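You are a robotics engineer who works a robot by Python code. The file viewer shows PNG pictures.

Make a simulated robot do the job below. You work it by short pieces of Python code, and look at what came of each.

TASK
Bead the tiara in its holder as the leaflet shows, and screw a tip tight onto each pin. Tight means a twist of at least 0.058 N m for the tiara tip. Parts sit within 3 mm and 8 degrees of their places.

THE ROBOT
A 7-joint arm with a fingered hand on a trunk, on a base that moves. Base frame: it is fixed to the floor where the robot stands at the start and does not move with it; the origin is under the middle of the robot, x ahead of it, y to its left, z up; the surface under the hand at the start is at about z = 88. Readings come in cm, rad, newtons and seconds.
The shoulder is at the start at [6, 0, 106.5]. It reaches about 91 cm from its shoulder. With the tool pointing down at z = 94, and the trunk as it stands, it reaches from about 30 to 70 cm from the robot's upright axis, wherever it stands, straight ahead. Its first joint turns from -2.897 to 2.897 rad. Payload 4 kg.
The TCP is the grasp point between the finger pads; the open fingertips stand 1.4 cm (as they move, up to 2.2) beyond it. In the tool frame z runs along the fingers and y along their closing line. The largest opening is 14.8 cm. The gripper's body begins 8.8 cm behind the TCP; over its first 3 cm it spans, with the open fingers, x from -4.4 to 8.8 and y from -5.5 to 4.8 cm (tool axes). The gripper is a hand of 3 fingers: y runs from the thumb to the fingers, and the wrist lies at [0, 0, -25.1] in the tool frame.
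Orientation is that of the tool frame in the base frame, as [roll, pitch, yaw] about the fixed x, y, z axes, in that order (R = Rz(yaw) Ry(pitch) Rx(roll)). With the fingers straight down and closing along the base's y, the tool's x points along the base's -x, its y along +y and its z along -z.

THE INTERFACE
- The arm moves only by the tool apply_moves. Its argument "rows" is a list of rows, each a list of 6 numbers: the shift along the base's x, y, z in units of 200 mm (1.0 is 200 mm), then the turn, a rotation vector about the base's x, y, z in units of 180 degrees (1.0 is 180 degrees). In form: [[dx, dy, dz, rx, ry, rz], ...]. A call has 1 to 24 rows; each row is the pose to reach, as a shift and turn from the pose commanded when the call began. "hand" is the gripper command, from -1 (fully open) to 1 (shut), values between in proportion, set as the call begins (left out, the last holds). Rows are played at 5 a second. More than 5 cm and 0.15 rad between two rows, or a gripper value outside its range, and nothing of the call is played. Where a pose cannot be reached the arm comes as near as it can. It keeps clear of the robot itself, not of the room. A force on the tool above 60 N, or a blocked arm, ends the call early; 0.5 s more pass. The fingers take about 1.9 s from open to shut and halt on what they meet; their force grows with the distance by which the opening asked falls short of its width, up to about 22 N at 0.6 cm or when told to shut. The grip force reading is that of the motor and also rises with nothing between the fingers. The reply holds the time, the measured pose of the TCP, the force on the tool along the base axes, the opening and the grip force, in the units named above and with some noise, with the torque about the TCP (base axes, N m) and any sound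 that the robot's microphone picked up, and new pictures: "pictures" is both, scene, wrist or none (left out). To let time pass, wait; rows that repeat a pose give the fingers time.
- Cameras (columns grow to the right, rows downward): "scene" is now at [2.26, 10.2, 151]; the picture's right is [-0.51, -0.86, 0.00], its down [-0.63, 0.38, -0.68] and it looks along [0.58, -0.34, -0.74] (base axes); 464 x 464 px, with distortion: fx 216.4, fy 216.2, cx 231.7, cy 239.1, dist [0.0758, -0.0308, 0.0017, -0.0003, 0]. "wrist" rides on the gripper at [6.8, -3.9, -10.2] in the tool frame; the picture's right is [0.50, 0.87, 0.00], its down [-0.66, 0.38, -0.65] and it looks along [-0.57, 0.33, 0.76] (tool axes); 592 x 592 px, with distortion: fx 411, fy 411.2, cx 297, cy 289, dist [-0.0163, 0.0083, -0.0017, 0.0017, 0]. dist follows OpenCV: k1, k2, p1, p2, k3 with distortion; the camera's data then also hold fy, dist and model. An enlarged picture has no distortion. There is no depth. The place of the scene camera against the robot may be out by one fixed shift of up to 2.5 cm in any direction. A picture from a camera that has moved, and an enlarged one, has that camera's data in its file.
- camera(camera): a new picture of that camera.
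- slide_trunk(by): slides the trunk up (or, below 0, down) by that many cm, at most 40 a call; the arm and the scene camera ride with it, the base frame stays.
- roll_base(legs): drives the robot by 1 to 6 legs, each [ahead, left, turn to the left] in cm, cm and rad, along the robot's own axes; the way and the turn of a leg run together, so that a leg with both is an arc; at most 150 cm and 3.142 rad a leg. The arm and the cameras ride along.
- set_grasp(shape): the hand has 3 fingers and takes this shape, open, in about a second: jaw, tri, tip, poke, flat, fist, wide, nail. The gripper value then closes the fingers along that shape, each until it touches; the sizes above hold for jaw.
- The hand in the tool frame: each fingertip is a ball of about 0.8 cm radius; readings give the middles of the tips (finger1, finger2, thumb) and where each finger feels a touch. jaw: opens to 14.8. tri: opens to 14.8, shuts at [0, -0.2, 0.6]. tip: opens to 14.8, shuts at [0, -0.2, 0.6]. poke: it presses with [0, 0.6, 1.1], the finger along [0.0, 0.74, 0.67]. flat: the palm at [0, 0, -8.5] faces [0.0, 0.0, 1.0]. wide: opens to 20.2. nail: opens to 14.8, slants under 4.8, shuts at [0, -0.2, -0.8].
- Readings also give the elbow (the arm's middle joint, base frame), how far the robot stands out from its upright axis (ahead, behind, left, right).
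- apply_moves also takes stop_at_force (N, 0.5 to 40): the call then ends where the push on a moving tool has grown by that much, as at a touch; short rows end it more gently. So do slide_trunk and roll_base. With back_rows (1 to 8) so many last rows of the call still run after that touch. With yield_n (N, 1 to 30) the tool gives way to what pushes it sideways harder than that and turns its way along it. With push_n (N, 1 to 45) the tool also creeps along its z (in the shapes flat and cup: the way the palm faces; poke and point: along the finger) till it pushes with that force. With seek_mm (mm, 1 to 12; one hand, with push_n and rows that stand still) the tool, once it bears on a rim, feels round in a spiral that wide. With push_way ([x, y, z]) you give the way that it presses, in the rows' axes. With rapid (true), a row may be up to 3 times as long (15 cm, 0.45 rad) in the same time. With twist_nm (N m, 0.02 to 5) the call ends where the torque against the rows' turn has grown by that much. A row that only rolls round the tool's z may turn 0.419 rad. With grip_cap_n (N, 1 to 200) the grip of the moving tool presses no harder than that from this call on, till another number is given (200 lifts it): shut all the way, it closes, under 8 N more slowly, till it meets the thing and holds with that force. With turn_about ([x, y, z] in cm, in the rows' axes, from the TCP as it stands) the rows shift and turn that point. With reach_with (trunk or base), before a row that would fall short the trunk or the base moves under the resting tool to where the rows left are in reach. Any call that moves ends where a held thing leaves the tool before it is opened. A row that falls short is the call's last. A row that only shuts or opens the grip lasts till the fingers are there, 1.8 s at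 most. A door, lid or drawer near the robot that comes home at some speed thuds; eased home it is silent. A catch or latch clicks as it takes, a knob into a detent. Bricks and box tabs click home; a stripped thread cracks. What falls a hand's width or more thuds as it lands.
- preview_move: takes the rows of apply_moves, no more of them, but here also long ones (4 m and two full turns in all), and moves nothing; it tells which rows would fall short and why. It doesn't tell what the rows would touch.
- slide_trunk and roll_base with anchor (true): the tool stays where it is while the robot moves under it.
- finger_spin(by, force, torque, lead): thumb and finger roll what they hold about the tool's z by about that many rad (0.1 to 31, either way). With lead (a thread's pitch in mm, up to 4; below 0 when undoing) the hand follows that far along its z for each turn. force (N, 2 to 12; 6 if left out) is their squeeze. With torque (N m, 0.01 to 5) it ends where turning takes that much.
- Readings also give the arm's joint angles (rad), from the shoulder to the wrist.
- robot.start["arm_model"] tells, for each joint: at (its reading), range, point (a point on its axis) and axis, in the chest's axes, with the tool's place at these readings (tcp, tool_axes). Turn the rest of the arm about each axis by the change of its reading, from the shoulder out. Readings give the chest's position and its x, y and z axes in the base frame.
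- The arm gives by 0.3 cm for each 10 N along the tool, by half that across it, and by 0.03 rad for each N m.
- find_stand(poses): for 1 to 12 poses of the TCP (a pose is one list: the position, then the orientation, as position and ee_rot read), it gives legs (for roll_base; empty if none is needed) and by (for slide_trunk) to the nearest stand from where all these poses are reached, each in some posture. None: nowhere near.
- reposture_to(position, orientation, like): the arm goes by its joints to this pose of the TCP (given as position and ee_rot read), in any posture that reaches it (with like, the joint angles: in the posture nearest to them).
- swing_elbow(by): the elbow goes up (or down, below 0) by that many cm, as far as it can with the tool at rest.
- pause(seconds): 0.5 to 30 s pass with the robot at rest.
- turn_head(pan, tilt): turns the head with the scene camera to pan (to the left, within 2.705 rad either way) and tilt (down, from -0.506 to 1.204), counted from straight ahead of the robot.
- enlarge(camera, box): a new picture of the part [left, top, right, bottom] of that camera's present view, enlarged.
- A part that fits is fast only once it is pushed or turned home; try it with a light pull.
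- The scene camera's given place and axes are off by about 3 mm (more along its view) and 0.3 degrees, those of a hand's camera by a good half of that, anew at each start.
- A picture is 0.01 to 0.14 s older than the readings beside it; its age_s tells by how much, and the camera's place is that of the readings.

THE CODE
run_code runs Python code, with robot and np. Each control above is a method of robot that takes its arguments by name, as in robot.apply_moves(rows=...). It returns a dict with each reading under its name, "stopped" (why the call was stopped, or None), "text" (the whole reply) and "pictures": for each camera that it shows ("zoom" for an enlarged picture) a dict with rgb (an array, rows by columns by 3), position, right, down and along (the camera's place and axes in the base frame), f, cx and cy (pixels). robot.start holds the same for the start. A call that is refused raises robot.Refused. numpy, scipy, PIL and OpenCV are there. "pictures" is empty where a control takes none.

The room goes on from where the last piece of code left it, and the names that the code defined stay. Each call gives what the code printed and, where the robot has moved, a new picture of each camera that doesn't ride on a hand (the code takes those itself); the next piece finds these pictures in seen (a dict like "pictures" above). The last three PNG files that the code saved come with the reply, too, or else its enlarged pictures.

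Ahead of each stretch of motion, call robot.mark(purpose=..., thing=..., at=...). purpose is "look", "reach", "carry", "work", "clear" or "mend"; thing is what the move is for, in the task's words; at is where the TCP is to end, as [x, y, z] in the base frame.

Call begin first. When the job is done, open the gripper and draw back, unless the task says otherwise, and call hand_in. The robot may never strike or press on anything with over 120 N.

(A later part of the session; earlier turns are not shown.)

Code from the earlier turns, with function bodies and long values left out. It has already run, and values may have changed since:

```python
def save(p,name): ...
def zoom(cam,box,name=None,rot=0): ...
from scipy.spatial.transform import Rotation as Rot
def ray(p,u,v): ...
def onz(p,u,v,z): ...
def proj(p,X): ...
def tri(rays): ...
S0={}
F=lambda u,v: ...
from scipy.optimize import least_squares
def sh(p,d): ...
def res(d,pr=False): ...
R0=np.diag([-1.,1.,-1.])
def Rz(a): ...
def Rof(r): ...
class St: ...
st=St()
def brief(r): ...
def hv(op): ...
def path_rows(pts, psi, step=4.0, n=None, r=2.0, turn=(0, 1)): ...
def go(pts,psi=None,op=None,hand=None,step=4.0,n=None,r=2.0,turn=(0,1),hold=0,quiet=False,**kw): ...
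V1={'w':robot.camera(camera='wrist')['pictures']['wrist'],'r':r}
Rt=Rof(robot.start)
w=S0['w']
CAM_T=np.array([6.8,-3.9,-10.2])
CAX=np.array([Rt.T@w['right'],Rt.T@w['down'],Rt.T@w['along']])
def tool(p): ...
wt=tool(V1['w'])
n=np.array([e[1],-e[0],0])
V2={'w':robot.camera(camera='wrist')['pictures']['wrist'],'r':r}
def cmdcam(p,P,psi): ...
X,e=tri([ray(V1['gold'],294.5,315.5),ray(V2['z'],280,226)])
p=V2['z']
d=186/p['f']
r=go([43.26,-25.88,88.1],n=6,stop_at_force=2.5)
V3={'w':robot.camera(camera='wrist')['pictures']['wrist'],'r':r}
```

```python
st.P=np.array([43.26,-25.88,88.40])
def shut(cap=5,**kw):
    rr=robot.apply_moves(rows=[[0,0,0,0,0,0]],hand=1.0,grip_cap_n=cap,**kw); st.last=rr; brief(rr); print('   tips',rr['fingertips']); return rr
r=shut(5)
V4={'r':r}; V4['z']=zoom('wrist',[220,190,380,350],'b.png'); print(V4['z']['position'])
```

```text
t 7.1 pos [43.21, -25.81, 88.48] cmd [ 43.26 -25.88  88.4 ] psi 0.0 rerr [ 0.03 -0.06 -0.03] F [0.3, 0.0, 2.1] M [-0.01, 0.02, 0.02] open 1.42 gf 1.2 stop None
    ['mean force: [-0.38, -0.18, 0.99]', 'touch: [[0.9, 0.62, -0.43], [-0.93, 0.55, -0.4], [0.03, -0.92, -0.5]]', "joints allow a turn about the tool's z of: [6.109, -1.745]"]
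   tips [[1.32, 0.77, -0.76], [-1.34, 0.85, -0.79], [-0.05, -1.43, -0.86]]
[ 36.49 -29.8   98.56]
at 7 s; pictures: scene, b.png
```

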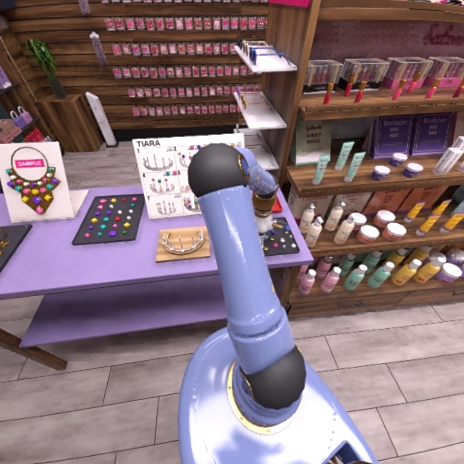

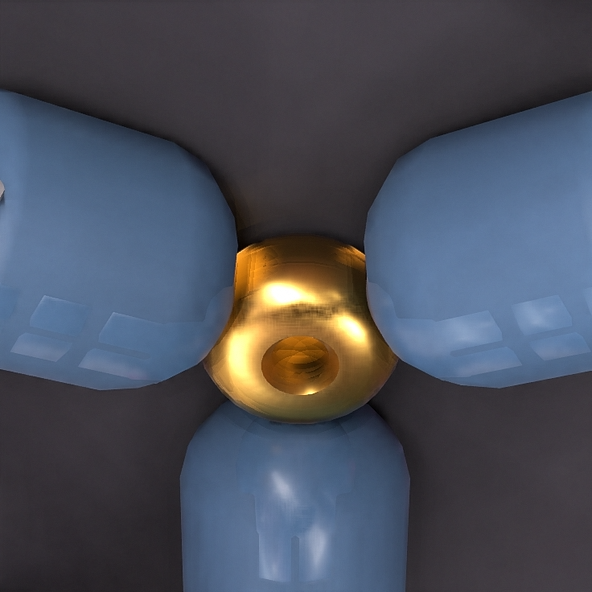

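```python
print('hole in tool',[onz(tool(V4['z']),300,365,z) for z in (-0.85,-0.95)])
print(tri([ray(V1['scr'],413,372),ray(S0['w_pins'],47,159)]), tri([ray(V1['scr'],376,250),ray(S0['w_pins'],64,69)]))
print(tri([ray(V1['scr'],68,260),ray(S0['w_tiara'],37,292)]), tri([ray(V1['scr'],324,474),ray(S0['w_tiara'],303,527)]))
robot.mark(purpose='carry',thing='gold bead',at=[53.9,-7.05,91.0])
r=go([43.26,-25.88,90.0],n=3)
print(r['fingertips'])
r=go([[43.26,-25.88,96.5],[53.9,-7.05,96.5],[53.9,-7.05,94.9]],psi=15,r=5)
print(r['text'])
H1={'w':robot.camera(camera='wrist')['pictures']['wrist'],'r':r,'P':st.P.copy(),'psi':st.psi}
save(H1['w'],'a.png'); print(H1['w']['position'])
H1['z']=zoom('wrist',[220,160,380,320],'b.png')
H1['s']=zoom('scene',[150,200,230,270],'c.png')
```

```text
hole in tool [array([-0.107,  0.23 , -0.85 ]), array([-0.033,  0.186, -0.95 ])]
(array([53.957, -7.08 , 93.739]), [np.float64(0.06530466869667192), np.float64(0.06530466869668056)]) (array([53.962, -7.072, 90.624]), [np.float64(0.029309469851473313), np.float64(0.029309469851471707)])
(array([ 60.042, -11.961,  89.129]), [np.float64(0.0648328223597831), np.float64(0.06483282235977923)]) (array([66.882,  3.421, 89.063]), [np.float64(0.07139665182368639), np.float64(0.07139665182367508)])
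t 8.2 pos [43.2, -25.87, 90.03] cmd [ 43.26 -25.88  90.  ] psi 0.0 rerr [ 0.03 -0.06 -0.03] F [-0.2, 0.0, 0.4] M [-0.02, 0.02, 0.01] open 0.36 gf 0.1 stop None
    ["joints allow a turn about the tool's z of: [6.109, -1.745]"]
[[0.86, 0.46, -0.83], [-0.83, 0.42, -0.78], [-0.02, -0.97, -0.93]]
t 10.8 pos [54.0, -6.97, 94.83] cmd [53.9  -7.05 94.9 ] psi 15 rerr [ 0.13  0.09 -0.13] F [-0.1, 0.4, 0.2] M [0.01, 0.02, 0.01] open 0.0 gf 4.9 stop None
    ["joints allow a turn about the tool's z of: [5.76, -1.745]"]
time: 10.8
position: [54.0, -6.97, 94.83]
ee_rot: [3.139, -0.001, -2.882]
force: [-0.1, 0.4, 0.2]
moment: [0.01, 0.02, 0.01]
opening: 0.0
grasp_force: 4.9
shape: nail
fingertips: [[0.75, 0.32, -0.69], [-0.66, 0.41, -0.61], [0.03, -0.7, -0.72]]
joint angles: [-0.374, 0.602, -0.726, 1.642, 0.445, 1.07, -2.313]
elbow: [26.61, 5.69, 132.8]
joints allow a turn about the tool's z of: [5.76, -1.745]
trunk travel left (down, up): [-50.0, 9.0]
robot x, y, heading: [-0.08, 0.19, -0.0]
stands out: [59.3, 28.5, 30.7, 26.1]
chest position: [0.02, -0.03, 106.35]
chest axes: [[1.0, 0.0, -0.0001], [0.0, 1.0, 0.0], [0.0001, 0.0, 1.0]]
head pan, tilt: [-0.536, 0.829]
[ 48.41 -12.6  105.07]
at 11 s; pictures: scene, a.png, b.png, c.png
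```

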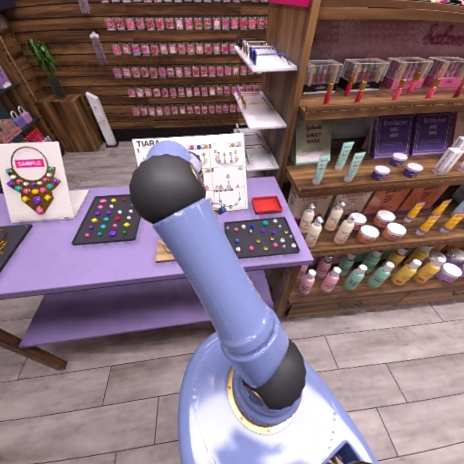

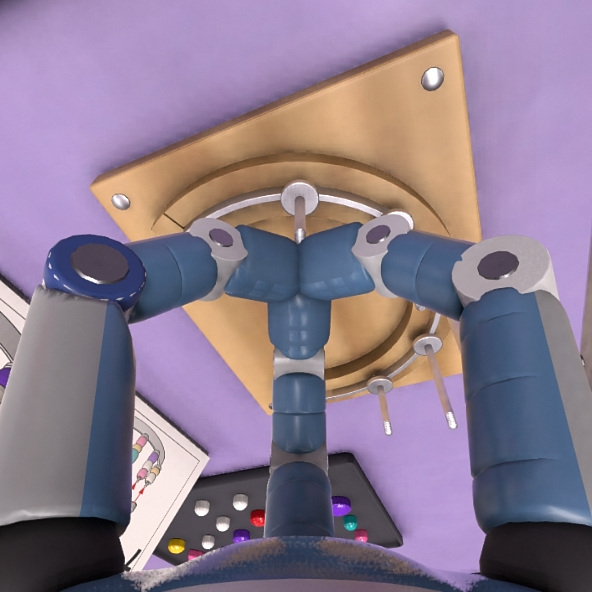

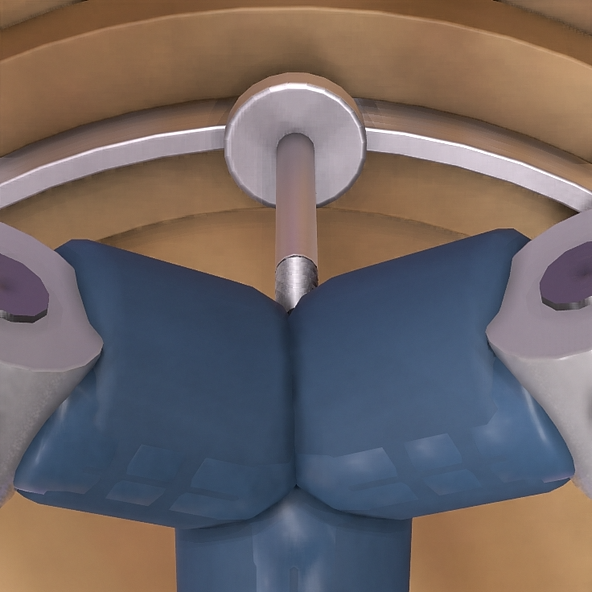

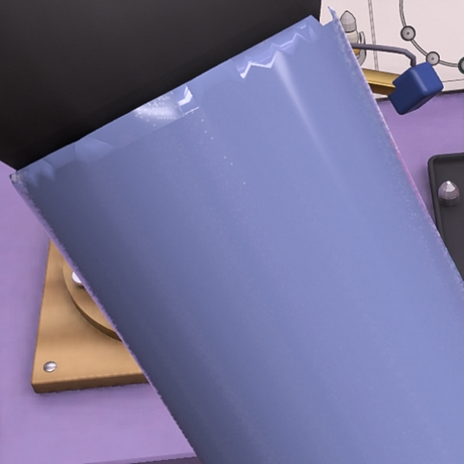

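```python
S1={}
S1['tray']=zoom('scene',[220,205,300,265],'a.png')
S1['leaf']=zoom('scene',[185,130,250,195],'b.png')
H1['z2']=zoom('wrist',[350,320,480,450],'c.png')
```

```text
at 11 s; pictures: a.png, b.png, c.png
```

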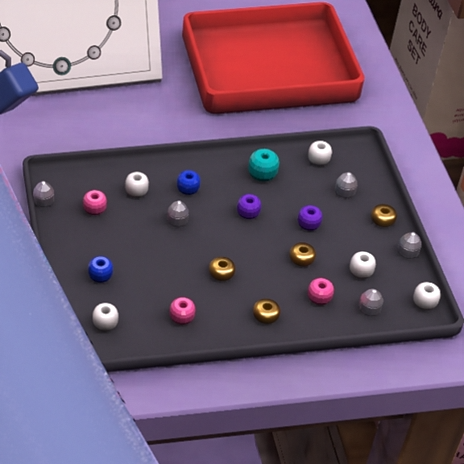

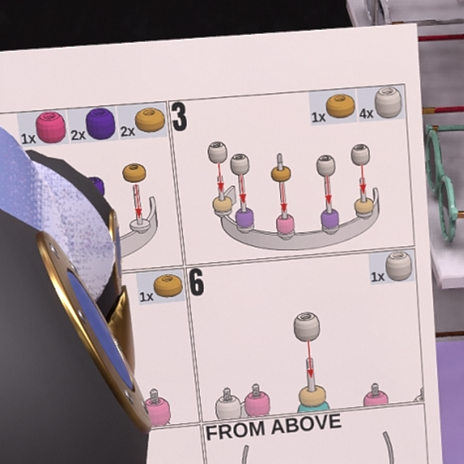

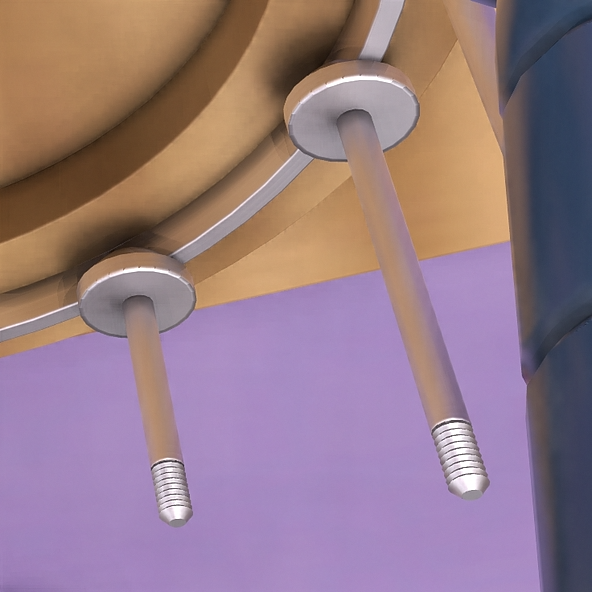

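```python
H1['scrFR']=zoom('wrist',[382,28,482,128],'a.png'); H1['scrBR']=zoom('wrist',[71,151,171,251],'b.png')
obs=[ # view id, picture, name, u, v
(0,S0['w_pins'],'d5',64,69),(0,S0['w_pins'],'t5',47,160),(0,S0['w_pins'],'d4',271,78),(0,S0['w_pins'],'t4',261,223),(0,S0['w_pins'],'d3',433,178),(0,S0['w_pins'],'t3',442,409),(0,S0['w_pins'],'d2',489,319),(0,S0['w_pins'],'t2',500,471),(0,S0['w_pins'],'d1',436,449),(0,S0['w_pins'],'t1',441,543),
(0,S0['w_tiara'],'sBR',37,292),(0,S0['w_tiara'],'sBL',303,527),(0,S0['w_tiara'],'sFR',305,105),
(1,V1['scr'],'t5',413,372),(1,V1['scr'],'d5',376,251),(1,V1['scr'],'sBR',68,260),(1,V1['scr'],'sBL',324,474),
(2,H1['z'],'d5',295.5,146.5),(2,H1['z2'],'d2',354,117),(2,H1['z2'],'d1',137,303),(2,H1['z2'],'t1',177,522),(2,H1['z2'],'t2',472,494),(2,H1['w'],'sFR',432.5,78),(2,H1['w'],'sBR',121,201.5)]
def adj(p,c):
    q=dict(p); R=Rot.from_rotvec(c[3:]).as_matrix(); q['position']=np.array(p['position'])+c[:3]
    for k in('right','down','along'): q[k]=R@np.array(p[k])
    return q
def unpack(x):
    pts={}
    xy=x[:10].reshape(5,2); zd=x[10]; h=[x[11],x[12],x[13],x[12],x[11]]
    for i in range(5): pts['d%d'%(i+1)]=np.r_[xy[i],zd]; pts['t%d'%(i+1)]=np.r_[xy[i],h[i]]
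    for j,k in enumerate(['sBR','sBL','sFR']): pts[k]=np.r_[x[14+2*j:16+2*j],x[20]]
    return pts,x[21:].reshape(-1,6)
def bres(x,pr=False):
    pts,cs=unpack(x); out=[]
    for vid,p,k,u,v in obs:
        e=(proj(adj(p,cs[vid]),pts[k])-[u,v]); out+=list(e/max(1.5*p['f']/1500,0.7))
        if pr: print(vid,k,e)
    out+=list((cs[:,:3]/0.12).ravel())+list((cs[:,3:]/0.003).ravel())
    return out
x0=np.r_[59.4,4.9,55.3,3.8,52.6,.7,52.1,-3.4,54,-7.1,90.5,93.7,95.3,97.5,60,-12,67,3.4,47.9,-6.5,89,np.zeros(18)]
sol=least_squares(bres,x0); bres(sol.x,True); PT,cs=unpack(sol.x); print(PT,cs,sep='\n')
```

```text
0 d5 [ 0.568 -0.596]
0 t5 [-0.285 -1.222]
0 d4 [-0.772 -0.653]
0 t4 [0.703 0.627]
0 d3 [-1.006  0.047]
0 t3 [ 0.878 -0.041]
0 d2 [-0.171 -0.433]
0 t2 [0.467 0.4  ]
0 d1 [ 0.231 -0.528]
0 t1 [-0.675  1.669]
0 sBR [0.53  0.466]
0 sBL [-0.151  0.024]
0 sFR [-0.428  0.016]
1 t5 [ 0.344 -0.693]
1 d5 [-0.247  1.047]
1 sBR [-0.095 -0.385]
1 sBL [0.132 0.044]
2 d5 [-0.246  0.317]
2 d2 [-0.783  0.42 ]
2 d1 [-0.048 -0.933]
2 t1 [0.329 0.491]
2 t2 [ 0.528 -0.479]
2 sFR [0.171 0.076]
2 sBR [-0.153 -0.12 ]
{'d1': array([59.143,  4.798, 90.73 ]), 't1': array([59.143,  4.798, 93.79 ]), 'd2': array([55.189,  3.73 , 90.73 ]), 't2': array([55.189,  3.73 , 95.503]), 'd3': array([52.554,  0.657, 90.73 ]), 't3': array([52.554,  0.657, 97.769]), 'd4': array([52.048, -3.429, 90.73 ]), 't4': array([52.048, -3.429, 95.503]), 'd5': array([53.907, -7.068, 90.73 ]), 't5': array([53.907, -7.068, 93.79 ]), 'sBR': array([ 60.043, -11.903,  89.147]), 'sBL': array([66.807,  3.42 , 89.147]), 'sFR': array([47.8  , -6.51 , 89.147])}
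[[-0.003  0.003  0.016  0.    -0.001  0.   ]
 [-0.033  0.043 -0.005  0.001  0.     0.001]
 [ 0.036 -0.046 -0.011 -0.002 -0.001 -0.   ]]
at 11 s; pictures: a.png, b.png
```

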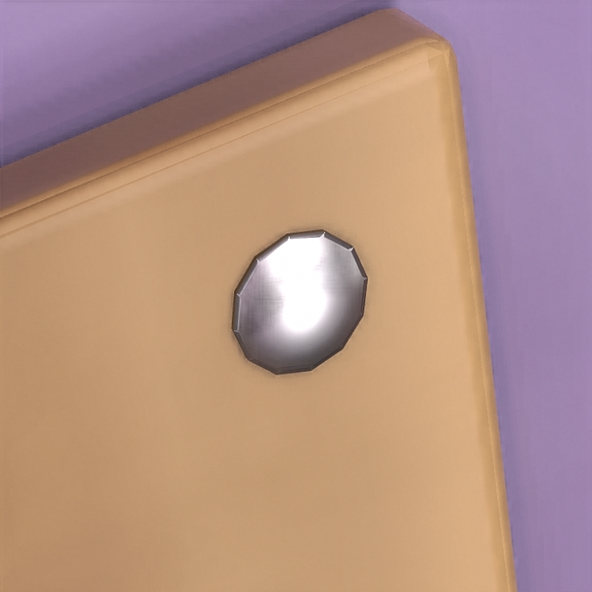

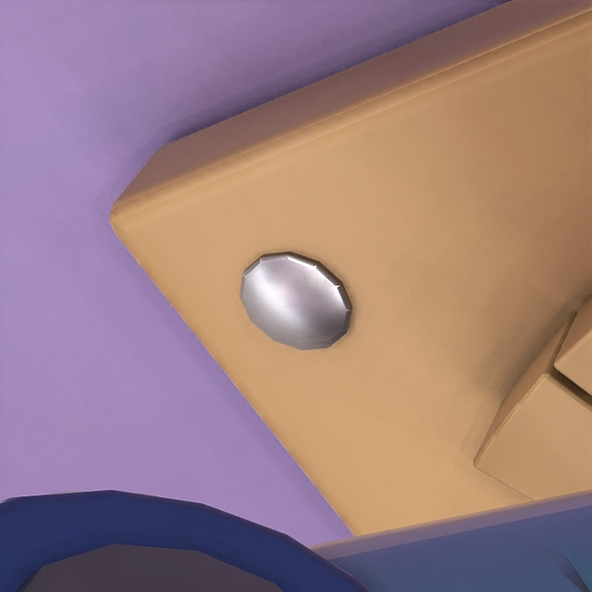

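```python
robot.mark(purpose='mend',thing='gold bead',at=[43.26,-25.88,88.4])
r=go([[53.9,-7.05,96.0],[43.26,-25.88,95.0],[43.26,-25.88,88.7]],psi=0,op=2.6,r=4,turn=(0.1,0.8))
ZB=[220,190,380,350]
p=zoom('wrist',ZB,'a.png'); print(p['position'])
Z=[0,0,0,0,0,0]
r=robot.apply_moves(rows=[Z]*4,push_n=3); brief(r); print(r['fingertips'])
r=robot.apply_moves(rows=[Z]*6,hand=1.0,grip_cap_n=5,push_n=3); brief(r); print(r['fingertips'])
p=zoom('wrist',ZB,'b.png'); print(p['position'])
```

```text
t 13.4 pos [43.45, -25.9, 88.61] cmd [ 43.26 -25.88  88.7 ] psi 0 rerr [-0.09  0.17 -0.09] F [-0.5, -0.6, -0.1] M [0.02, -0.03, -0.02] open 2.55 gf 0.0 stop None
    ["joints allow a turn about the tool's z of: [6.109, -1.745]"]
[ 36.65 -29.8   98.85]
t 14.4 pos [43.38, -25.91, 88.29] cmd [ 43.26 -25.88  88.7 ] psi 0 rerr [-0.09  0.17 -0.09] F [0.8, -0.4, 1.6] M [-0.02, 0.01, -0.02] open 2.54 gf 0.1 stop None
    ['mean force: [-0.03, 0.29, 0.0]', 'touch: [-, -, [0.03, -2.13, -0.05]]', "joints allow a turn about the tool's z of: [6.109, -1.745]"]
[[1.81, 1.03, -0.78], [-2.03, 1.13, -0.83], [-0.01, -2.08, -0.75]]
t 16.1 pos [43.39, -25.81, 88.26] cmd [ 43.26 -25.88  88.7 ] psi 0 rerr [-0.09  0.06 -0.09] F [-0.4, -0.1, 2.9] M [-0.01, -0.01, -0.03] open 1.45 gf 5.2 stop None
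    ['mean force: [-0.07, 0.12, 2.96]', 'touch: [[0.84, 0.48, -0.61], [-0.79, 0.51, -0.74], [0.06, -0.89, -0.68]]', "joints allow a turn about the tool's z of: [6.109, -1.745]"]
[[1.22, 0.62, -0.85], [-1.3, 0.75, -0.85], [0.06, -1.38, -0.93]]
[ 36.69 -29.9   98.52]
at 16 s; pictures: scene, a.png, b.png
```

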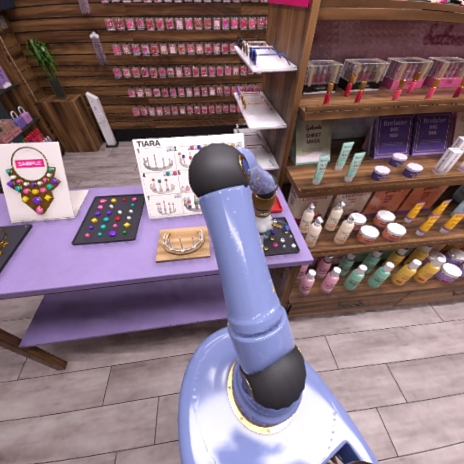

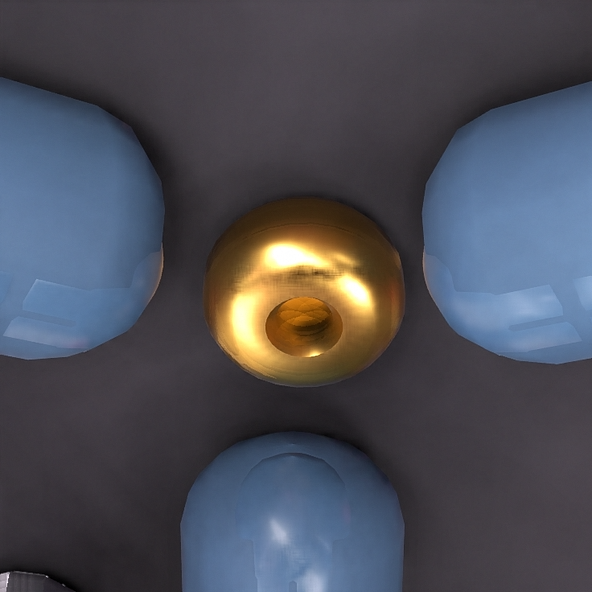

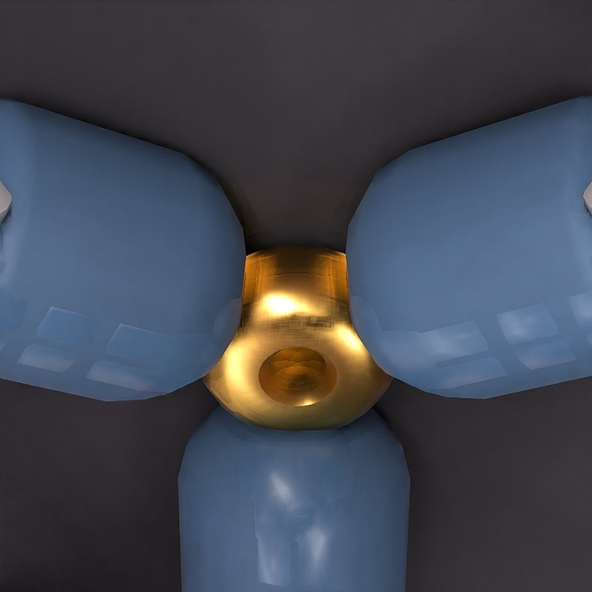

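```python
G=p
st.P=np.array([43.26,-25.88,88.25])
robot.mark(purpose='carry',thing='gold bead',at=[53.9,-7.05,91.0])
r=robot.apply_moves(rows=[[0,0,0.04,0,0,0],[0,0,0.08,0,0,0],[0,0,0.12,0,0,0]]); st.P[2]+=2.4; brief(r); print(r['fingertips'])
p=zoom('wrist',ZB,'b.png'); print(p['position'])
```

```text
t 17.3 pos [43.3, -25.86, 90.12] cmd [ 43.26 -25.88  90.65] psi 0 rerr [-0.09  0.17 -0.09] F [-0.2, 0.3, -0.7] M [0.0, -0.02, -0.01] open 0.2 gf 0.1 stop stopped in row 3: the held thing left the tool; the commanded pose is now the measured one
    ["joints allow a turn about the tool's z of: [6.109, -1.745]", 'stopped in row 3: the held thing left the tool; the commanded pose is now the measured one']
[[0.67, 0.42, -0.82], [-0.77, 0.57, -0.74], [-0.03, -0.93, -0.82]]
[ 36.48 -29.84 100.22]
at 17 s; pictures: scene, b.png
```

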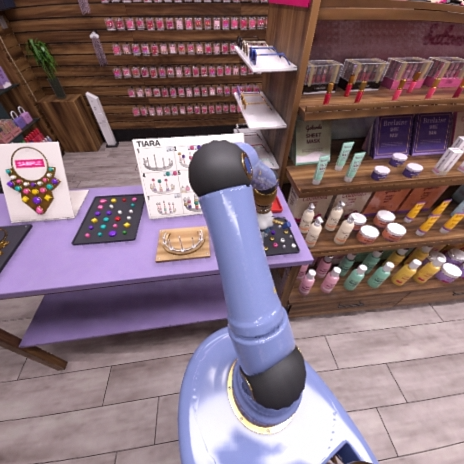

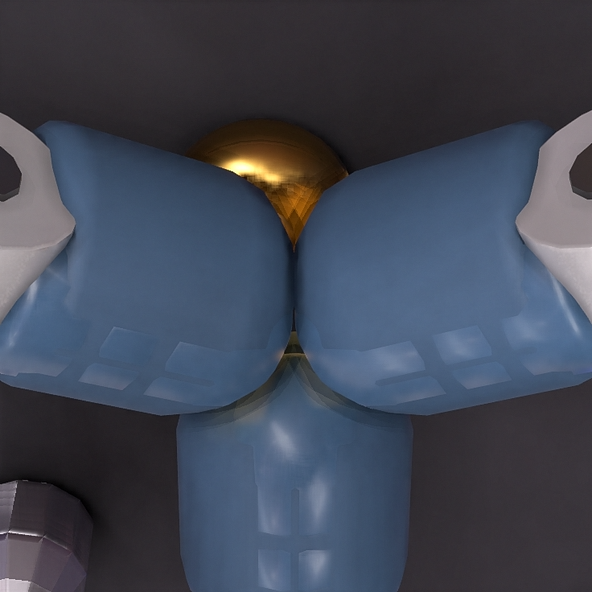

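```python
st.P=np.array(r['position'],float)
robot.mark(purpose='mend',thing='gold bead',at=[43.26,-25.88,88.3])
r=go([43.24,-25.92,88.65],op=2.5,n=5)
p=zoom('wrist',ZB,'a.png'); print(p['position'])
r=robot.apply_moves(rows=[Z]*3,push_n=3); brief(r); print(r['fingertips'])
r=robot.apply_moves(rows=[Z]*6,hand=1.0,grip_cap_n=1.5,push_n=3); brief(r); print(r['fingertips'])
p=zoom('wrist',ZB,'b.png'); print(p['position'])
```

```text
t 18.7 pos [43.22, -25.81, 88.54] cmd [ 43.24 -25.92  88.65] psi 0 rerr [-0.09  0.17 -0.09] F [0.7, -0.2, 0.8] M [0.02, -0.03, 0.02] open 2.42 gf 0.0 stop None
    ["joints allow a turn about the tool's z of: [6.109, -1.745]"]
[ 36.55 -29.9   98.72]
t 19.8 pos [43.34, -25.86, 88.3] cmd [ 43.24 -25.92  88.65] psi 0 rerr [-0.09  0.17 -0.09] F [-0.2, 0.8, 3.0] M [0.0, -0.02, 0.01] open 2.5 gf 0.0 stop None
    ['mean force: [-0.09, 0.04, 1.63]', 'touch: [[1.49, 0.94, -0.12], [-1.69, 1.0, -0.13], [-0.04, -2.03, -0.11]]', "joints allow a turn about the tool's z of: [6.109, -1.745]"]
[[1.72, 0.95, -0.83], [-1.64, 0.96, -0.73], [-0.05, -2.21, -0.78]]
t 21.1 pos [43.34, -25.87, 88.25] cmd [ 43.24 -25.92  88.65] psi 0 rerr [-0.09  0.17 -0.09] F [-0.3, -0.2, 1.2] M [-0.02, -0.03, 0.04] open 1.68 gf 1.5 stop None
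    ['mean force: [-0.02, 0.32, 2.33]', 'touch: [[0.95, 0.53, -0.41], [-0.9, 0.66, -0.5], [0.03, -1.38, -0.4]]', "joints allow a turn about the tool's z of: [6.109, -1.745]"]
[[1.35, 0.78, -0.95], [-1.3, 0.84, -0.93], [-0.01, -1.63, -0.89]]
[ 36.43 -29.88  98.57]
at 21 s; pictures: scene, a.png, b.png
```

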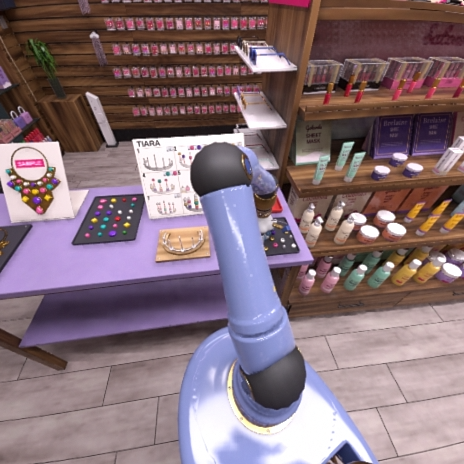

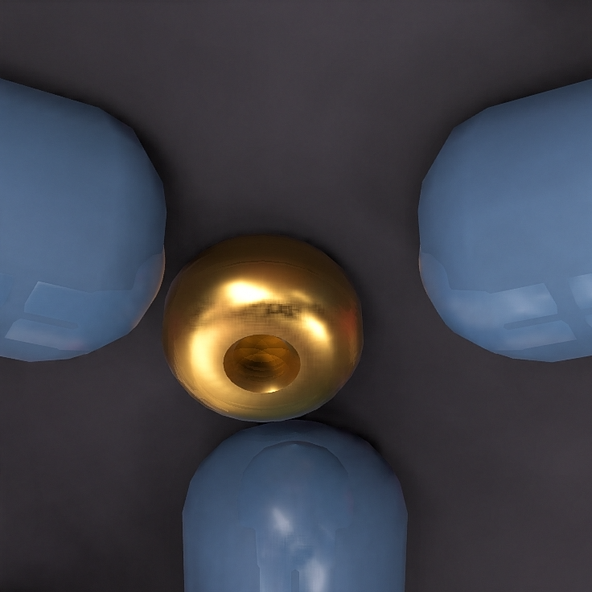

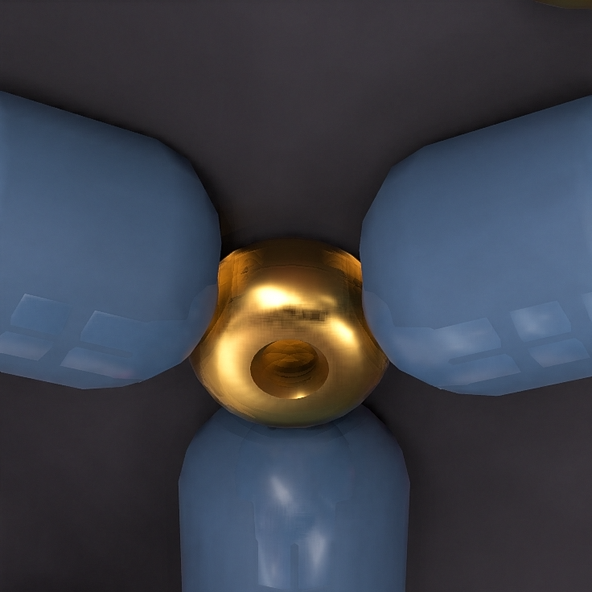

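```python
st.P=np.array([43.24,-25.92,88.25])
r=go([43.24,-25.92,89.05],n=3); print(r['fingertips'])
p=zoom('wrist',ZB,'a.png'); print(p['position'])
p=zoom('wrist',ZB,'b.png'); print(p['position'])
```

```text
t 22.3 pos [43.37, -25.84, 88.99] cmd [ 43.37 -25.84  88.99] psi 0 rerr [-0.09  0.06 -0.09] F [-0.2, 1.6, 1.8] M [0.0, 0.02, -0.02] open 0.77 gf 0.9 stop stopped in row 3: the held thing left the tool; the commanded pose is now the measured one
    ['touch: [[0.69, 0.5, -0.12], [-0.71, 0.51, -0.08], [-0.01, -0.73, -0.03]]', "joints allow a turn about the tool's z of: [6.109, -1.745]", 'stopped in row 3: the held thing left the tool; the commanded pose is now the measured one']
[[1.19, 0.68, -0.69], [-1.18, 0.69, -0.72], [0.12, -1.28, -0.66]]
[ 36.53 -29.84  99.24]
[ 36.53 -29.84  99.24]
at 22 s; pictures: scene, a.png, b.png
```

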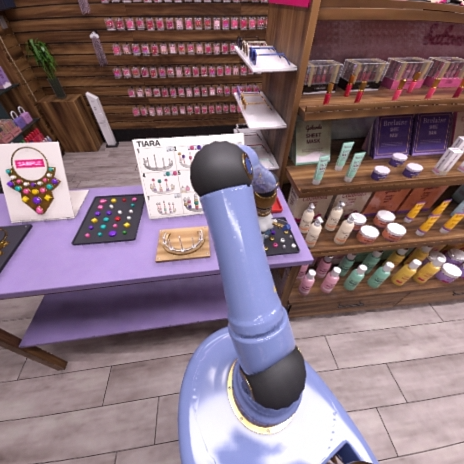

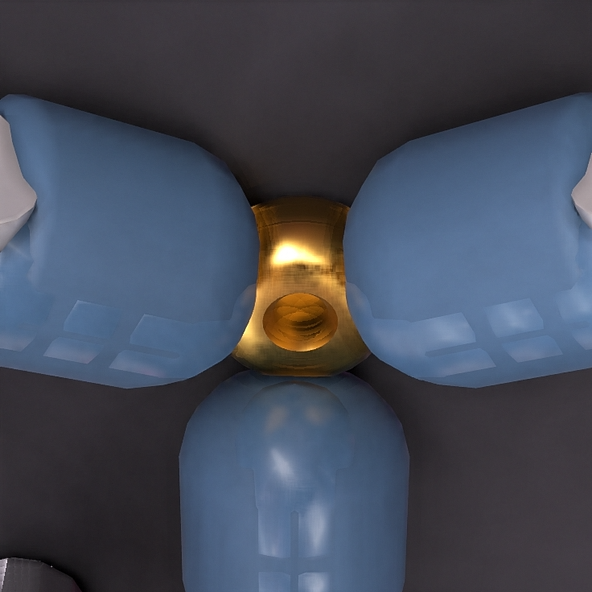

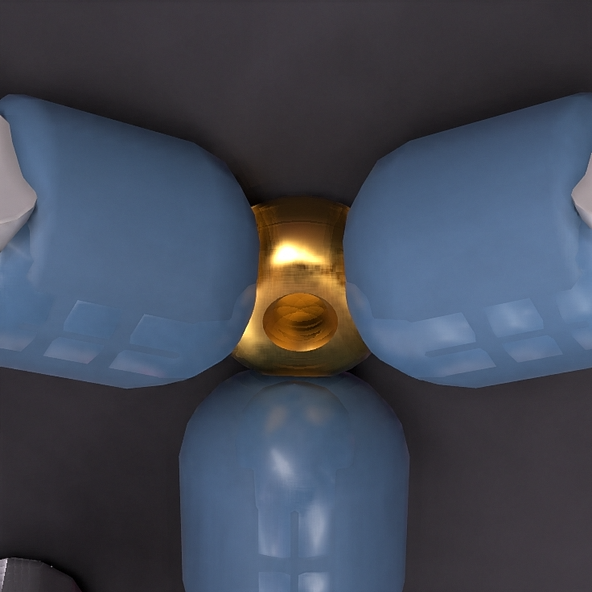

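```python
robot.mark(purpose='mend',thing='gold bead',at=[43.26,-25.88,89.8])
r=go([43.3,-25.88,93.4],op=2.6,step=3)
r=robot.set_grasp(shape='tip'); print(r['fingertips'],r['opening'])
r=go([43.3,-25.88,92.0],op=2.6,n=9); print(r['fingertips'])
w=robot.camera(camera='wrist')['pictures']['wrist']; save(w,'a.png'); print(w['position'])
ZB=[215,150,375,310]
p=zoom('wrist',ZB,'b.png')
ps=zoom('scene',[235,185,295,245],'c.png')
```

```text
t 23.4 pos [43.11, -25.92, 93.48] cmd [ 43.3  -25.88  93.4 ] psi 0 rerr [-0.09  0.06 -0.09] F [0.3, 0.0, 0.0] M [-0.02, 0.01, -0.01] open 2.45 gf 0.1 stop None
    ["joints allow a turn about the tool's z of: [6.109, -1.745]"]
[[7.02, 4.08, 0.59], [-7.0, 4.07, 0.58], [0.04, -8.03, 0.6]] 14.3
t 29.0 pos [43.22, -25.94, 91.98] cmd [ 43.3  -25.88  92.  ] psi 0 rerr [-0.09  0.17 -0.09] F [1.1, -0.5, 0.1] M [-0.01, -0.01, 0.04] open 2.69 gf 0.0 stop None
    ["joints allow a turn about the tool's z of: [6.109, -1.745]"]
[[1.78, 1.09, 0.63], [-1.79, 1.04, 0.63], [-0.07, -2.08, 0.59]]
[ 36.49 -29.81 102.16]
at 29 s; pictures: scene, a.png, b.png, c.png
```

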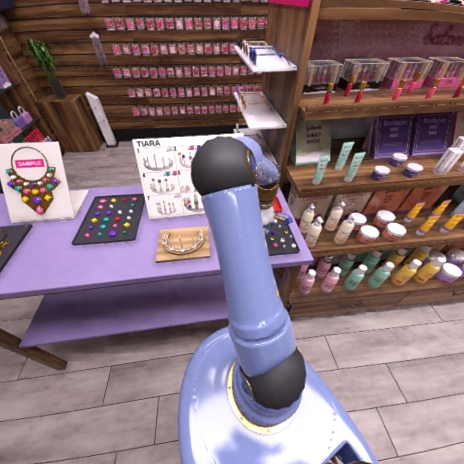

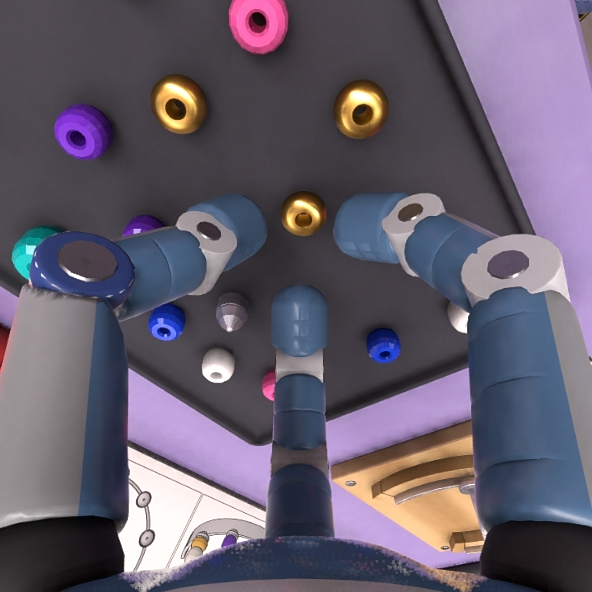

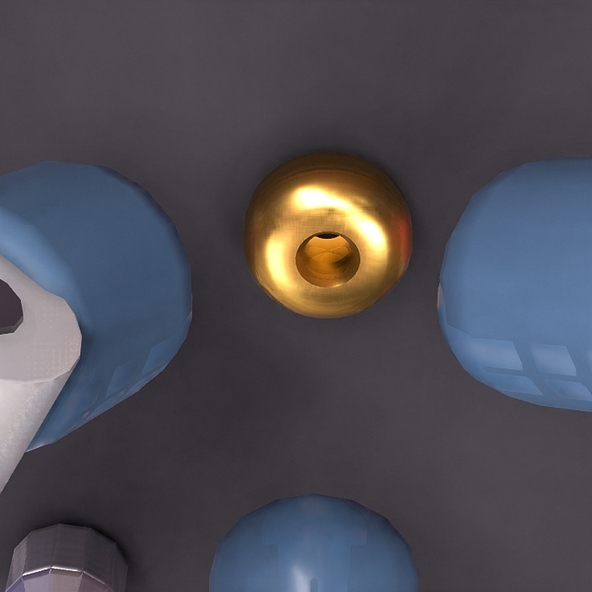

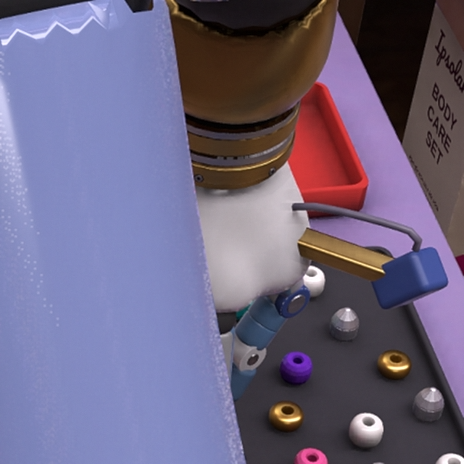

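```python
off=onz(V4['z'],300,365,89.34)-V4['z']['position']; print('pinch from cam',off)
X=onz(p,328,259,89.34); print(X, X-p['position']-off)
d=(X-p['position']-off)
r=go([st.P[0]+d[0],st.P[1]+d[1],90.1],n=4)
r=robot.apply_moves(rows=[Z]*3,push_n=2); brief(r); print(r['fingertips'])
p=zoom('wrist',ZB,'a.png'); print(p['position'])
r=robot.apply_moves(rows=[Z]*5,hand=1.0,grip_cap_n=5,push_n=2); brief(r); print(r['fingertips'])
p=zoom('wrist',ZB,'b.png'); print(p['position'])
```

```text
pinch from cam [ 6.826  4.074 -9.22 ]
[ 43.139 -25.745  89.34 ] [-0.177 -0.009 -3.6  ]
t 30.0 pos [42.97, -25.75, 89.9] cmd [ 43.123 -25.889  90.1  ] psi 0 rerr [-0.09  0.17 -0.09] F [-0.6, -0.6, 0.5] M [-0.02, 0.02, -0.01] open 2.69 gf 0.0 stop None
    ["joints allow a turn about the tool's z of: [6.109, -1.745]"]
t 30.8 pos [43.03, -25.97, 89.79] cmd [ 43.123 -25.889  90.1  ] psi 0 rerr [-0.09  0.06 -0.09] F [0.6, 0.1, 0.3] M [-0.04, 0.02, 0.01] open 2.71 gf 0.1 stop None
    ['mean force: [-0.02, -0.23, -0.2]', "joints allow a turn about the tool's z of: [6.109, -1.745]"]
[[1.78, 1.09, 0.63], [-1.79, 1.04, 0.63], [-0.07, -2.08, 0.59]]
[ 36.27 -29.89 100.07]
t 32.4 pos [43.03, -25.99, 89.79] cmd [ 43.123 -25.889  90.1  ] psi 0 rerr [-0.09  0.06 -0.09] F [-0.2, -0.4, 1.5] M [0.01, 0.0, 0.01] open 1.2 gf 4.5 stop None
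    ['mean force: [0.03, 0.04, 2.73]', 'touch: [[0.67, 0.44, 0.79], [-0.68, 0.42, 0.79], [0.02, -0.73, 0.83]]', "joints allow a turn about the tool's z of: [6.109, -1.745]"]
[[1.15, 0.71, 0.52], [-1.29, 0.68, 0.5], [-0.03, -1.21, 0.65]]
[ 36.27 -29.9  100.08]
at 32 s; pictures: scene, a.png, b.png
```

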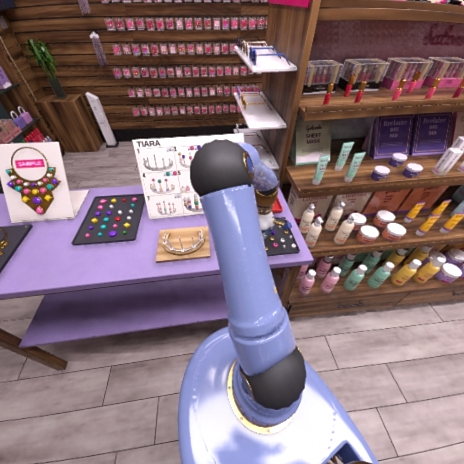

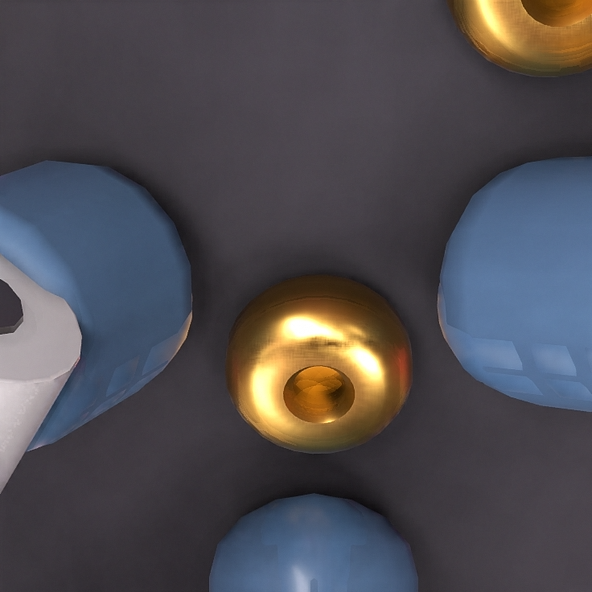

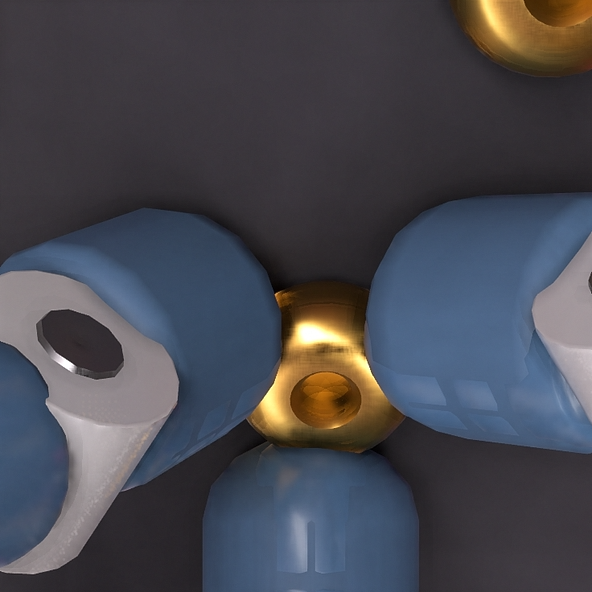

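```python
r=robot.apply_moves(rows=[Z]*5,push_n=7); brief(r); print(r['fingertips'])
p=zoom('wrist',ZB,'b.png'); print(p['position'])
```

```text
t 33.6 pos [43.05, -26.04, 89.81] cmd [ 43.123 -25.889  90.1  ] psi 0 rerr [-0.21  0.06 -0.09] F [-0.3, 0.2, 9.1] M [-0.01, 0.02, 0.02] open 1.26 gf 5.0 stop None
    ['mean force: [0.09, 0.13, 5.48]', 'touch: [[0.79, 0.5, 0.92], [-0.73, 0.48, 0.84], [-0.03, -0.94, 1.01]]', "joints allow a turn about the tool's z of: [6.109, -1.745]"]
[[1.15, 0.71, 0.52], [-1.29, 0.68, 0.5], [0.03, -1.23, 0.5]]
[ 36.32 -29.93 100.12]
at 34 s; pictures: scene, b.png
```

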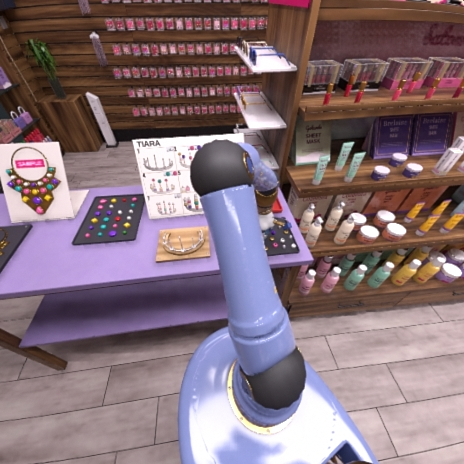

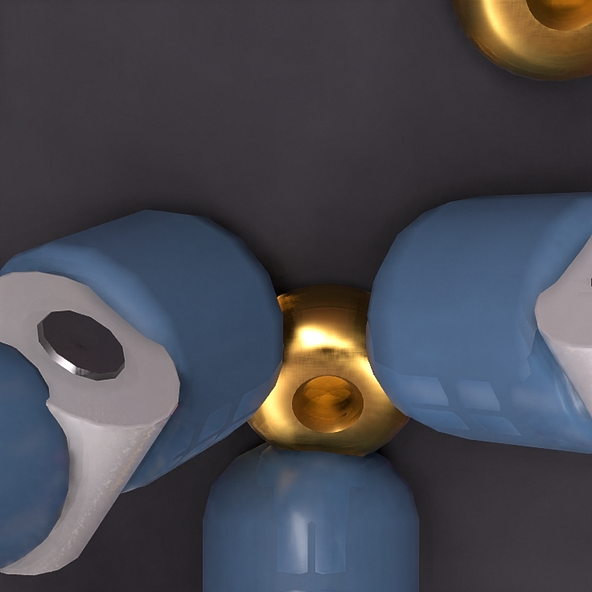

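```python
st.P=np.array([43.12,-25.9,89.55])
r=go([43.12,-25.9,90.8],n=2); print(r['fingertips'])
p=zoom('wrist',ZB,'b.png'); print(p['position'])
```

```text
t 34.8 pos [43.05, -25.9, 90.81] cmd [ 43.05 -25.9   90.81] psi 0 rerr [-0.09  0.17 -0.09] F [0.1, 0.7, -0.3] M [0.0, 0.0, 0.0] open 0.09 gf 0.1 stop stopped in row 2: the held thing left the tool; the commanded pose is now the measured one
    ["joints allow a turn about the tool's z of: [6.109, -1.745]", 'stopped in row 2: the held thing left the tool; the commanded pose is now the measured one']
[[0.75, 0.48, 0.71], [-0.75, 0.45, 0.57], [-0.03, -0.84, 0.58]]
[ 36.21 -29.87 101.06]
at 35 s; pictures: scene, b.png
```

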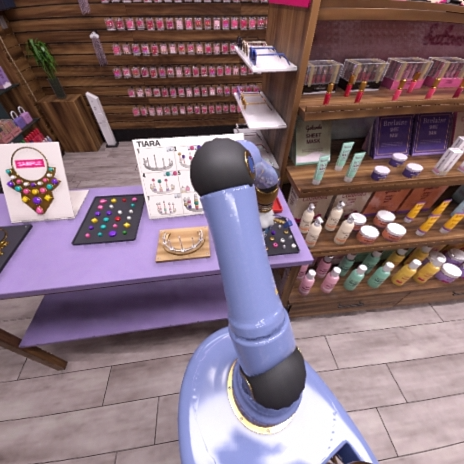

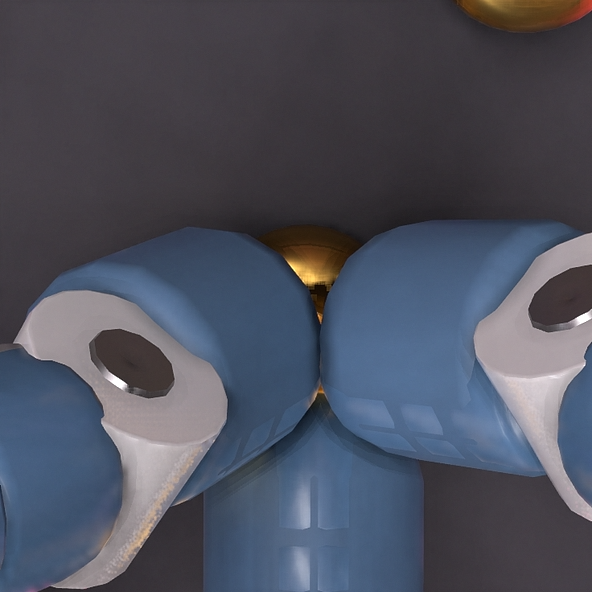

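```python
Xp=onz(V1['beads'],558,255,89.75); print(Xp, onz(S0['w_tray'],*F(279,512),89.75))
st.P=np.array([43.1,-25.9,90.81])
robot.mark(purpose='reach',thing='pink bead',at=[41.45,-21.6,89.8])
r=go([[43.1,-25.9,92.4],[41.45,-21.62,92.4],[41.45,-21.62,90.2]],op=2.6,step=2,r=1.0)
p=zoom('wrist',ZB,'a.png'); print(p['position'])
r=go([41.45,-21.62,89.4],n=4,stop_at_force=1.5); print(r['fingertips'])
p=zoom('wrist',ZB,'b.png'); print(p['position'])
```

```text
[ 41.71  -21.615  89.75 ] [ 41.478 -21.454  89.75 ]
t 36.5 pos [41.33, -21.65, 90.2] cmd [ 41.45 -21.62  90.2 ] psi 0 rerr [-0.09  0.17 -0.09] F [0.2, 0.0, 0.2] M [0.03, 0.0, 0.02] open 2.71 gf 0.0 stop None
    ["joints allow a turn about the tool's z of: [6.109, -1.745]"]
[ 34.44 -25.66 100.54]
t 37.7 pos [41.31, -21.55, 90.01] cmd [ 41.31 -21.55  90.01] psi 0 rerr [-0.09  0.17 -0.09] F [0.0, 0.2, 1.6] M [0.01, -0.02, -0.01] open 2.57 gf 0.1 stop stopped in row 4: the force on the tool changed by as much as was asked; the commanded pose now lies on the row's line, as far along as the tool got
    ['touch: [[2.7, 1.48, 0.7], -, -]', "joints allow a turn about the tool's z of: [6.109, -1.745]", "stopped in row 4: the force on the tool changed by as much as was asked; the commanded pose now lies on the row's line, as far along as the tool got"]
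[[1.85, 1.01, 0.57], [-1.79, 1.12, 0.59], [0.01, -2.13, 0.53]]
[ 34.62 -25.53 100.15]
at 38 s; pictures: scene, a.png, b.png
```

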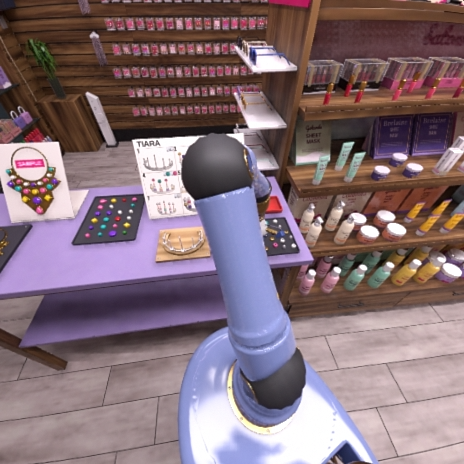

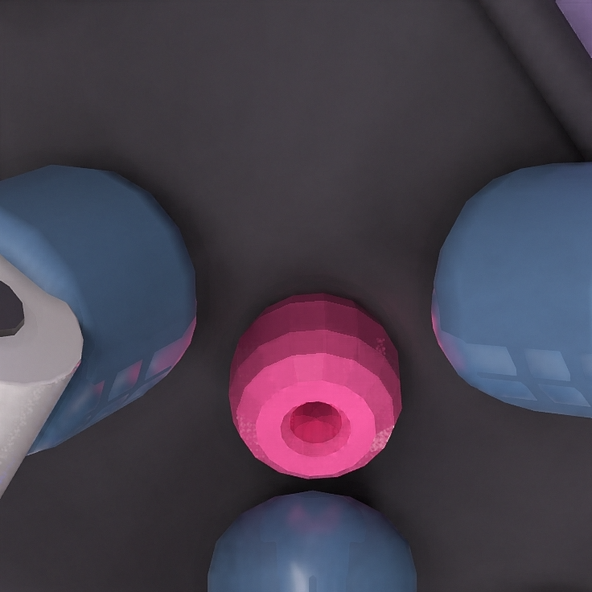

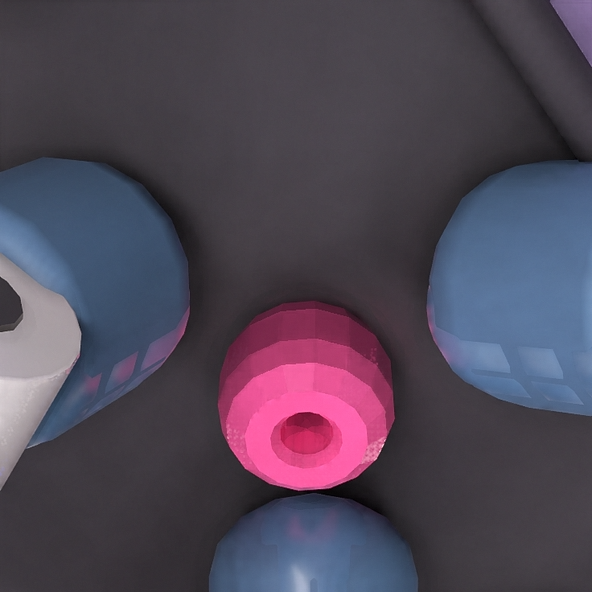

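```python
st.P=np.array([41.45,-21.62,89.95])
r=go([41.45,-21.62,89.72],op=2.0,n=3); print(r['fingertips'])
r=robot.apply_moves(rows=[Z]*5,hand=1.0,grip_cap_n=2); brief(r); print(r['fingertips'])
p=zoom('wrist',ZB,'b.png'); print(p['position'])
```

```text
t 38.8 pos [41.33, -21.65, 89.75] cmd [ 41.45 -21.62  89.72] psi 0 rerr [-0.21  0.06 -0.09] F [-0.5, -0.7, 2.3] M [-0.09, 0.02, 0.04] open 1.98 gf 0.9 stop None
    ['touch: [[0.61, 0.26, 0.34], [-0.66, 0.34, 0.53], [-0.04, -1.28, 1.01]]', "joints allow a turn about the tool's z of: [6.109, -1.745]"]
[[1.21, 0.64, 0.42], [-1.34, 0.71, 0.33], [0.0, -1.48, 0.53]]
t 40.0 pos [41.34, -21.59, 89.79] cmd [ 41.45 -21.62  89.72] psi 0 rerr [-0.21  0.06 -0.09] F [0.7, 1.1, 5.2] M [-0.05, 0.01, 0.0] open 1.72 gf 2.3 stop None
    ['mean force: [-0.25, -0.17, 3.62]', 'touch: [[0.8, 0.6, 1.09], [-0.9, 0.56, 0.93], [0.04, -1.48, 1.24]]', "joints allow a turn about the tool's z of: [6.109, -1.745]"]
[[1.23, 0.72, 0.46], [-1.45, 0.73, 0.53], [0.0, -1.48, 0.53]]
[ 34.57 -25.6  100.05]
at 40 s; pictures: scene, b.png
```

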